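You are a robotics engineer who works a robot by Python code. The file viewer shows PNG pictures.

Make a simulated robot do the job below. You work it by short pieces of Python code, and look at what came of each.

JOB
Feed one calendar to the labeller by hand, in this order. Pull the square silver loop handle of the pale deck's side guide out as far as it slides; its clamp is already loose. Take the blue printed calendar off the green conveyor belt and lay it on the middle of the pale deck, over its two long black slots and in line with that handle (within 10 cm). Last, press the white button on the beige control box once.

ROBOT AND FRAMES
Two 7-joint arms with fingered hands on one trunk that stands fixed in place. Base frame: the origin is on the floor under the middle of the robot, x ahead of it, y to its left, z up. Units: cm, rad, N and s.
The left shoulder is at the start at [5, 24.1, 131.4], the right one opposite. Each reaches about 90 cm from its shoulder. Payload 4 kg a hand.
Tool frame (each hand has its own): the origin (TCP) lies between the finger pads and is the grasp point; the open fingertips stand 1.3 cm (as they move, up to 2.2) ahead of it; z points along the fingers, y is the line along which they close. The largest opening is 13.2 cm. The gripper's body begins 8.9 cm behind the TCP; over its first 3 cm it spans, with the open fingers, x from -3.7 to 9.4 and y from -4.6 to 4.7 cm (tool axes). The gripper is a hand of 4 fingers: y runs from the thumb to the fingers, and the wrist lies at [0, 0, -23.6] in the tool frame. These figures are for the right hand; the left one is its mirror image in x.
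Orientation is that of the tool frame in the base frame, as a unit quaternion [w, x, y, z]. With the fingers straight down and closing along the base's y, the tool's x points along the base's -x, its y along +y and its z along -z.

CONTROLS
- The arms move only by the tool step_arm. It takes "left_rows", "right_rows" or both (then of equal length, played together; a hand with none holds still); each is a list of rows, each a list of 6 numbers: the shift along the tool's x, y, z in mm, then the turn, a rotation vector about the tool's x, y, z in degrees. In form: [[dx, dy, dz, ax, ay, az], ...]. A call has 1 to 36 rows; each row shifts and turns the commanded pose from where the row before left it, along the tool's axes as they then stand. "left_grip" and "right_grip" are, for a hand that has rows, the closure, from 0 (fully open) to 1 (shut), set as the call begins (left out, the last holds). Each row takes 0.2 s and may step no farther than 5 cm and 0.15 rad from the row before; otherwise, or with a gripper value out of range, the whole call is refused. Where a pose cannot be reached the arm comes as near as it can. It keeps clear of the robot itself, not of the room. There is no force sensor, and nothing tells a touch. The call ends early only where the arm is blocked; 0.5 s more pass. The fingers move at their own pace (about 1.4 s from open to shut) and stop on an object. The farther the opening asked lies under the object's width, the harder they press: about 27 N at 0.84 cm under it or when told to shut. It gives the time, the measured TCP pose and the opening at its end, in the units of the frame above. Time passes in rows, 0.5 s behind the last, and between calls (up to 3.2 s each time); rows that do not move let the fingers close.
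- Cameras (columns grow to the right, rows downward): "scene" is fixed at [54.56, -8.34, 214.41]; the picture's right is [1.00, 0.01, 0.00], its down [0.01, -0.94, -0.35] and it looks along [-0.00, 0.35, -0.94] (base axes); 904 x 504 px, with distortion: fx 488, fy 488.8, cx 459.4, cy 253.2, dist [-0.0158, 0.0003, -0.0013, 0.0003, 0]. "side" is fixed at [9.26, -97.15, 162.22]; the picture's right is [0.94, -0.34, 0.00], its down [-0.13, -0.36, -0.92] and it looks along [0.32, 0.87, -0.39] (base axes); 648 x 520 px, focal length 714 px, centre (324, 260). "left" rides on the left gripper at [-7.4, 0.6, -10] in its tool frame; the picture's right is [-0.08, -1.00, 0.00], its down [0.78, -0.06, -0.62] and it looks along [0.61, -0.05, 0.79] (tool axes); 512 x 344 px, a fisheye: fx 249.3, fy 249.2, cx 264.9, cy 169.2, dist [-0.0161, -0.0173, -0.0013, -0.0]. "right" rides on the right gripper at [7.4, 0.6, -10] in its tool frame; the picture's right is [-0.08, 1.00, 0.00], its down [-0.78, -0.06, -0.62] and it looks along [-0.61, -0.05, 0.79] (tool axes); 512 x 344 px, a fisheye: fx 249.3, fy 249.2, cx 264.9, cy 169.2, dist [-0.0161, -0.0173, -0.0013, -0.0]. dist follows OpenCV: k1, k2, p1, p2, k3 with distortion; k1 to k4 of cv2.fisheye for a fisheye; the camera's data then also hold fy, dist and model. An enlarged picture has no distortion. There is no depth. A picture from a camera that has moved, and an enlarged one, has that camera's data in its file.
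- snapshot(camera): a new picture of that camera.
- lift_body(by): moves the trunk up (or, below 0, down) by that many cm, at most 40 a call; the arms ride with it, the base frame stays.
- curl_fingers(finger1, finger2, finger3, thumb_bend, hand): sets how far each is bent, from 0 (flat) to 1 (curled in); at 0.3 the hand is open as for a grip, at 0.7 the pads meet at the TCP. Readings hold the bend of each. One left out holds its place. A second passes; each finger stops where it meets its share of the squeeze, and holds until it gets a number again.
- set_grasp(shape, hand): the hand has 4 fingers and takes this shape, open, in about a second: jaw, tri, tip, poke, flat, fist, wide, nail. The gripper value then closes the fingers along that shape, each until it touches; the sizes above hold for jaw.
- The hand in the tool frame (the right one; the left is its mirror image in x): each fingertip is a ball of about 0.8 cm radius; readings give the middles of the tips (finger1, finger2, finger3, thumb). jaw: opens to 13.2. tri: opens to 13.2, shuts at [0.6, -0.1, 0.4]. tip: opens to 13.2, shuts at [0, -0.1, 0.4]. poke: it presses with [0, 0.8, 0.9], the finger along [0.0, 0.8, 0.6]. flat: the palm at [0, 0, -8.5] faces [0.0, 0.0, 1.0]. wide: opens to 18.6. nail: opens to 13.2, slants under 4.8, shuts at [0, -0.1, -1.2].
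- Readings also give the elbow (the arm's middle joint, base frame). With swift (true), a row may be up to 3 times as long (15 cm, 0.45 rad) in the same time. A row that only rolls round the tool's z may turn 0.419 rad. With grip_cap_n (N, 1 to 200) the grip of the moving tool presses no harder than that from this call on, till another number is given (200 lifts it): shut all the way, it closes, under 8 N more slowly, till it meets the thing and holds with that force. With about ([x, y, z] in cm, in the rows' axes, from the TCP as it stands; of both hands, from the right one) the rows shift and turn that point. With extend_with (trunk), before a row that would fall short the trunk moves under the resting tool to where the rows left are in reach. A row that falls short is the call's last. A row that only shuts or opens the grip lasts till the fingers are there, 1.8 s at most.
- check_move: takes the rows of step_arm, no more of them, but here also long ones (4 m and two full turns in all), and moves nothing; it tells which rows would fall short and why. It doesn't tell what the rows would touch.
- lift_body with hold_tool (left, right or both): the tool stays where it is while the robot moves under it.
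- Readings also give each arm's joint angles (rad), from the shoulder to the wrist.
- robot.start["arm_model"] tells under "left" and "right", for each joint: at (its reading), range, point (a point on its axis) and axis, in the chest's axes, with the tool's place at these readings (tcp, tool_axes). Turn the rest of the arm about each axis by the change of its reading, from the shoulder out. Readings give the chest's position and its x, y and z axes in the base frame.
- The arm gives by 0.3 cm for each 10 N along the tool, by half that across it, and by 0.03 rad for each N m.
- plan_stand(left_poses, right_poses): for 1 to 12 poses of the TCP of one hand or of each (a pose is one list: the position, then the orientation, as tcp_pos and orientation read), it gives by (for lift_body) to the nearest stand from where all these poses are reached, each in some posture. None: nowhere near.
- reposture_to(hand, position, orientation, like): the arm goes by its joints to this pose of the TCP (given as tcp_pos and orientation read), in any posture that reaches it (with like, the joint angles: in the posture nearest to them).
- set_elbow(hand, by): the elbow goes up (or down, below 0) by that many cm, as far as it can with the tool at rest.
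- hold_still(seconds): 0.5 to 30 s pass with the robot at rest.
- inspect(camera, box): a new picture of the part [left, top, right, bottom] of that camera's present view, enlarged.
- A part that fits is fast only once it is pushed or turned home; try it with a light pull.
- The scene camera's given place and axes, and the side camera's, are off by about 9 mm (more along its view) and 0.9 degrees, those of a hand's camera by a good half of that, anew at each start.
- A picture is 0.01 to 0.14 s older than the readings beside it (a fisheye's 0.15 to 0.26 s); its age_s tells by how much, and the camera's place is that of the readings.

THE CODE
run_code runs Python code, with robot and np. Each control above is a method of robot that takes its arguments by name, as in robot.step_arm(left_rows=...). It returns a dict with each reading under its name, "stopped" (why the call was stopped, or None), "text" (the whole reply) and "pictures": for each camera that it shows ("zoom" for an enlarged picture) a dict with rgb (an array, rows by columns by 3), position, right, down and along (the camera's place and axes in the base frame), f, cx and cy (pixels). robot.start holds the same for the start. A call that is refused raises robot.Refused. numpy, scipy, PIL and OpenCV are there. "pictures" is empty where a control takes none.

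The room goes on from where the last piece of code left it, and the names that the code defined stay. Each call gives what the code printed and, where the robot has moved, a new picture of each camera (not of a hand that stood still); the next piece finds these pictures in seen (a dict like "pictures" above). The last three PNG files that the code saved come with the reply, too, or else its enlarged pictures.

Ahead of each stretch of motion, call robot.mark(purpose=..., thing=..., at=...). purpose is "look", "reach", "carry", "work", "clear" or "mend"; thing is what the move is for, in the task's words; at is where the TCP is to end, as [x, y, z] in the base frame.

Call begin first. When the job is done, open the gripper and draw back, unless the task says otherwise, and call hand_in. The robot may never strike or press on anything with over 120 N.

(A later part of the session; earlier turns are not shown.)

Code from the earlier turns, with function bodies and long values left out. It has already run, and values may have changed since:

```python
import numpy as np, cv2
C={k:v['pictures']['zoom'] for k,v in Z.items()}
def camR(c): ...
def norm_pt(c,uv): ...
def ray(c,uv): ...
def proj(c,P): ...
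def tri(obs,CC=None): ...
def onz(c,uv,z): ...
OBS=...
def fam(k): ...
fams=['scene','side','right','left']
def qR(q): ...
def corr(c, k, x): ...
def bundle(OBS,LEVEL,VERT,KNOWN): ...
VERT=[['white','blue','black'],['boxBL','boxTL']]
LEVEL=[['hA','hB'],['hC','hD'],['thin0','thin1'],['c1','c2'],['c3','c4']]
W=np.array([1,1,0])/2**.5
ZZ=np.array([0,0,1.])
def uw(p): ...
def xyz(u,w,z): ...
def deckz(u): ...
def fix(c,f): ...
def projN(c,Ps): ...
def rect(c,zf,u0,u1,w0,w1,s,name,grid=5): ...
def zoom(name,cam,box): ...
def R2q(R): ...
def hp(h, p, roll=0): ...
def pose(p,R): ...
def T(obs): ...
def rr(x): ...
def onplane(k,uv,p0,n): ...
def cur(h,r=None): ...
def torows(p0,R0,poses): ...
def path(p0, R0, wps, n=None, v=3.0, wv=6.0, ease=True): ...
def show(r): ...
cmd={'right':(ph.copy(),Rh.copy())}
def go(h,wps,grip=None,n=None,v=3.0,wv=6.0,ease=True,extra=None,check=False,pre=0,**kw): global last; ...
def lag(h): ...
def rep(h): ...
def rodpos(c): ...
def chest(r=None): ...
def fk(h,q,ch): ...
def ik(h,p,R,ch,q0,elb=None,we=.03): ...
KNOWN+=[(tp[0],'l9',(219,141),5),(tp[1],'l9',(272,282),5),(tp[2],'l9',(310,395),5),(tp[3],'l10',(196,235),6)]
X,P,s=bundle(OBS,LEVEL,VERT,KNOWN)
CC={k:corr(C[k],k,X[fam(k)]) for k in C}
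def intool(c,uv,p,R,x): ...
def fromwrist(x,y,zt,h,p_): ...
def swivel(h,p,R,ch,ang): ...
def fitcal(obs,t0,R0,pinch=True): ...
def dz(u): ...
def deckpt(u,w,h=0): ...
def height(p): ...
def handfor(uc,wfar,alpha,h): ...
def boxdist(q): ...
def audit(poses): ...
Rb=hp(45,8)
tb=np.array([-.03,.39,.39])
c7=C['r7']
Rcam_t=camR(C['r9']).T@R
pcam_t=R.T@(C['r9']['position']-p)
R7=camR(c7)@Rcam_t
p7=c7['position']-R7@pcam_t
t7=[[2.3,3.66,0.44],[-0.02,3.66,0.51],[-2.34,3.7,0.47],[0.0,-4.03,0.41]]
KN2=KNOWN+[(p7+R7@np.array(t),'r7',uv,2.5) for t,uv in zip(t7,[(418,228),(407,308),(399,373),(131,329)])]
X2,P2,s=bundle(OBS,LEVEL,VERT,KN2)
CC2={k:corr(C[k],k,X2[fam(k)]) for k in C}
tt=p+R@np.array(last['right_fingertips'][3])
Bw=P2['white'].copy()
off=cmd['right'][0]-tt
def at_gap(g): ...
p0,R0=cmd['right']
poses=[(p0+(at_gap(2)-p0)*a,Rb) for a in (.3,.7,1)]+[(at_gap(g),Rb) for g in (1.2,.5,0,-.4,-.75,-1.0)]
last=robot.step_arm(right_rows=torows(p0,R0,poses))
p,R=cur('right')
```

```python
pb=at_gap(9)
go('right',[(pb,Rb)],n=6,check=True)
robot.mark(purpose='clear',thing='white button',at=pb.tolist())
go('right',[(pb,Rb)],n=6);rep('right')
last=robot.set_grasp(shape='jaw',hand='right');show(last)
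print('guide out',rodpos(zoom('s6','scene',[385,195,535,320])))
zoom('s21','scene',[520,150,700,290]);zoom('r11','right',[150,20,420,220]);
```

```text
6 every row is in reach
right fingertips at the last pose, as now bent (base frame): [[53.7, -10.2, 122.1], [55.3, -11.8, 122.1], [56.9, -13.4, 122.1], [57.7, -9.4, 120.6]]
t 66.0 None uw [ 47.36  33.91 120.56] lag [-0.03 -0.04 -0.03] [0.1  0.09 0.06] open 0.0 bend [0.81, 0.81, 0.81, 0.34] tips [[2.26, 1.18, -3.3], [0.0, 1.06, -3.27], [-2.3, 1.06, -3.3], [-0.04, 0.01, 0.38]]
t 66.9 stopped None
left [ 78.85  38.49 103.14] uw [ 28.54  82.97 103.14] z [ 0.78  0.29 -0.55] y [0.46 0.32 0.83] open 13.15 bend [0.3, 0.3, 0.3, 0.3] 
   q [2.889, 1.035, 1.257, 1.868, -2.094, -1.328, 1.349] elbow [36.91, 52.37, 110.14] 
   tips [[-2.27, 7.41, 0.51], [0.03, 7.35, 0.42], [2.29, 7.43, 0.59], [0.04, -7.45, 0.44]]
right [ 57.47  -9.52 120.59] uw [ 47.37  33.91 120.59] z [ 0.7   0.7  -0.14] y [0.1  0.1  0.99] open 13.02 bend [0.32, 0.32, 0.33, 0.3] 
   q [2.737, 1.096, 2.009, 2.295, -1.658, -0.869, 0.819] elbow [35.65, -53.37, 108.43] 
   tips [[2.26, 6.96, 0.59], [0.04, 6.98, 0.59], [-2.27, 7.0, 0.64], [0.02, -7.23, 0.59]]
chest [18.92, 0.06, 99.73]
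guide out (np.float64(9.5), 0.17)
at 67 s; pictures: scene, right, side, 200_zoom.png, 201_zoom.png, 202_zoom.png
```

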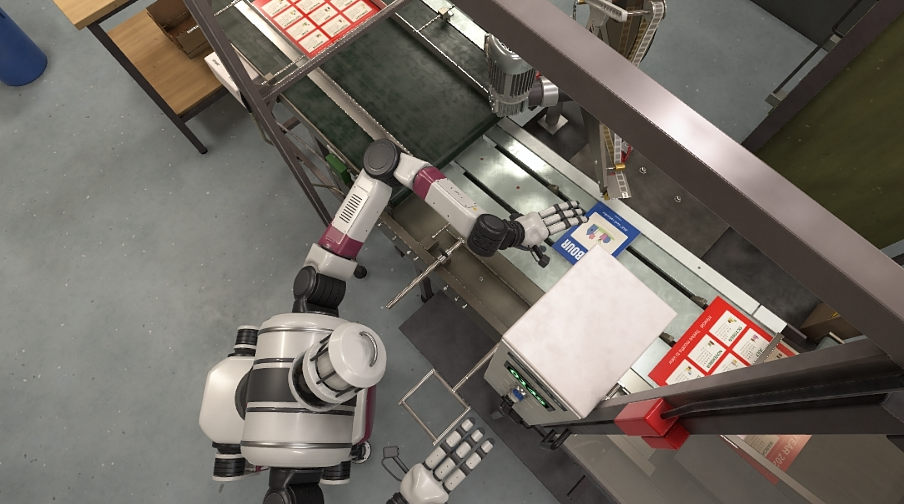

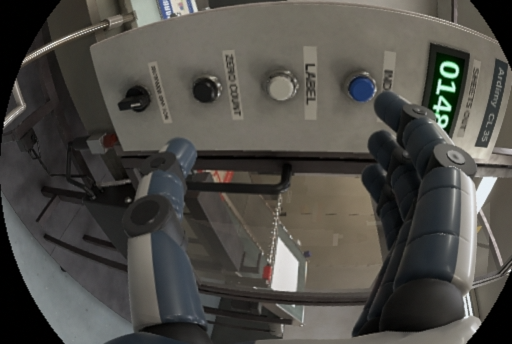

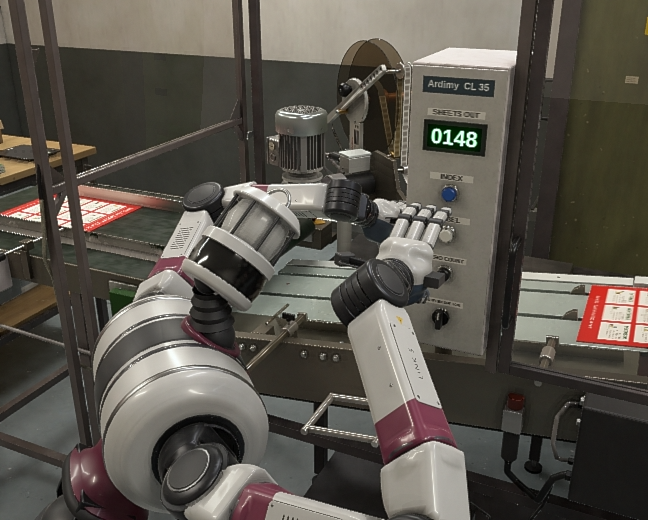

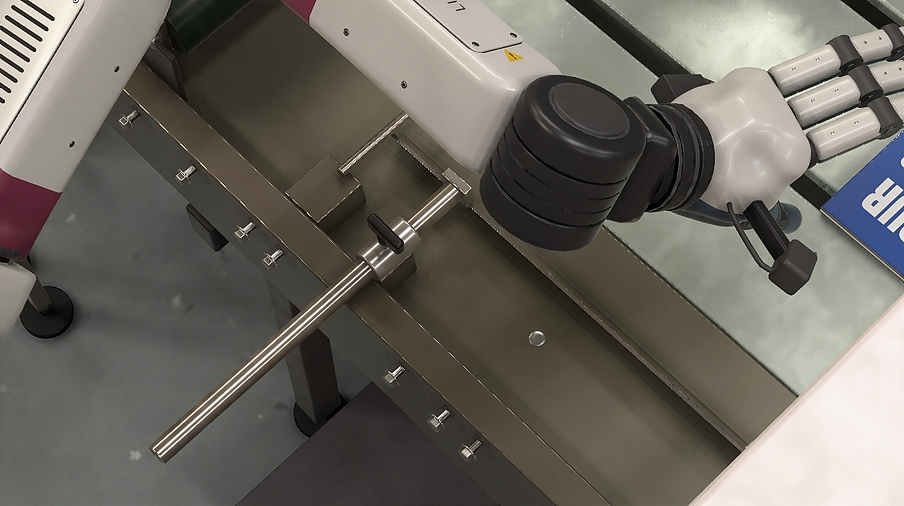

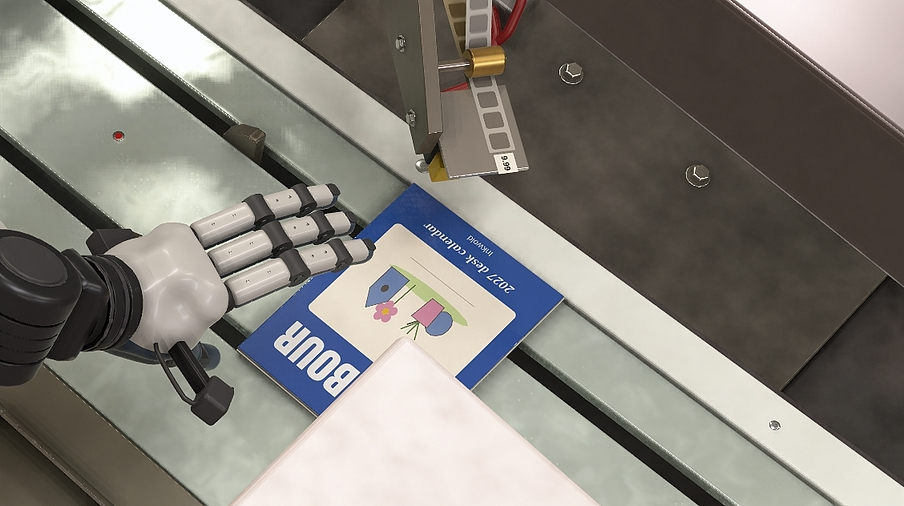

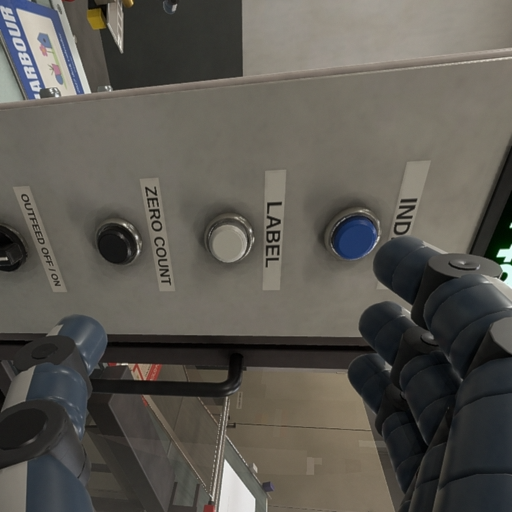

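```python
CC['s4']=fix(C['s4'],'scene');print('guide out',rodpos(CC['s6']))
print('calendar picture change',np.abs(C['s21']['rgb'][190:400,380:570].astype(int)-C['s18']['rgb'][190:400,380:570]).mean())
```

```text
guide out (np.float64(4.0), 0.94)
calendar picture change 0.874937343358396
at 67 s; pictures: none, as the robot has not moved
```

Request:
hand_in()

```text
Handed in.
```

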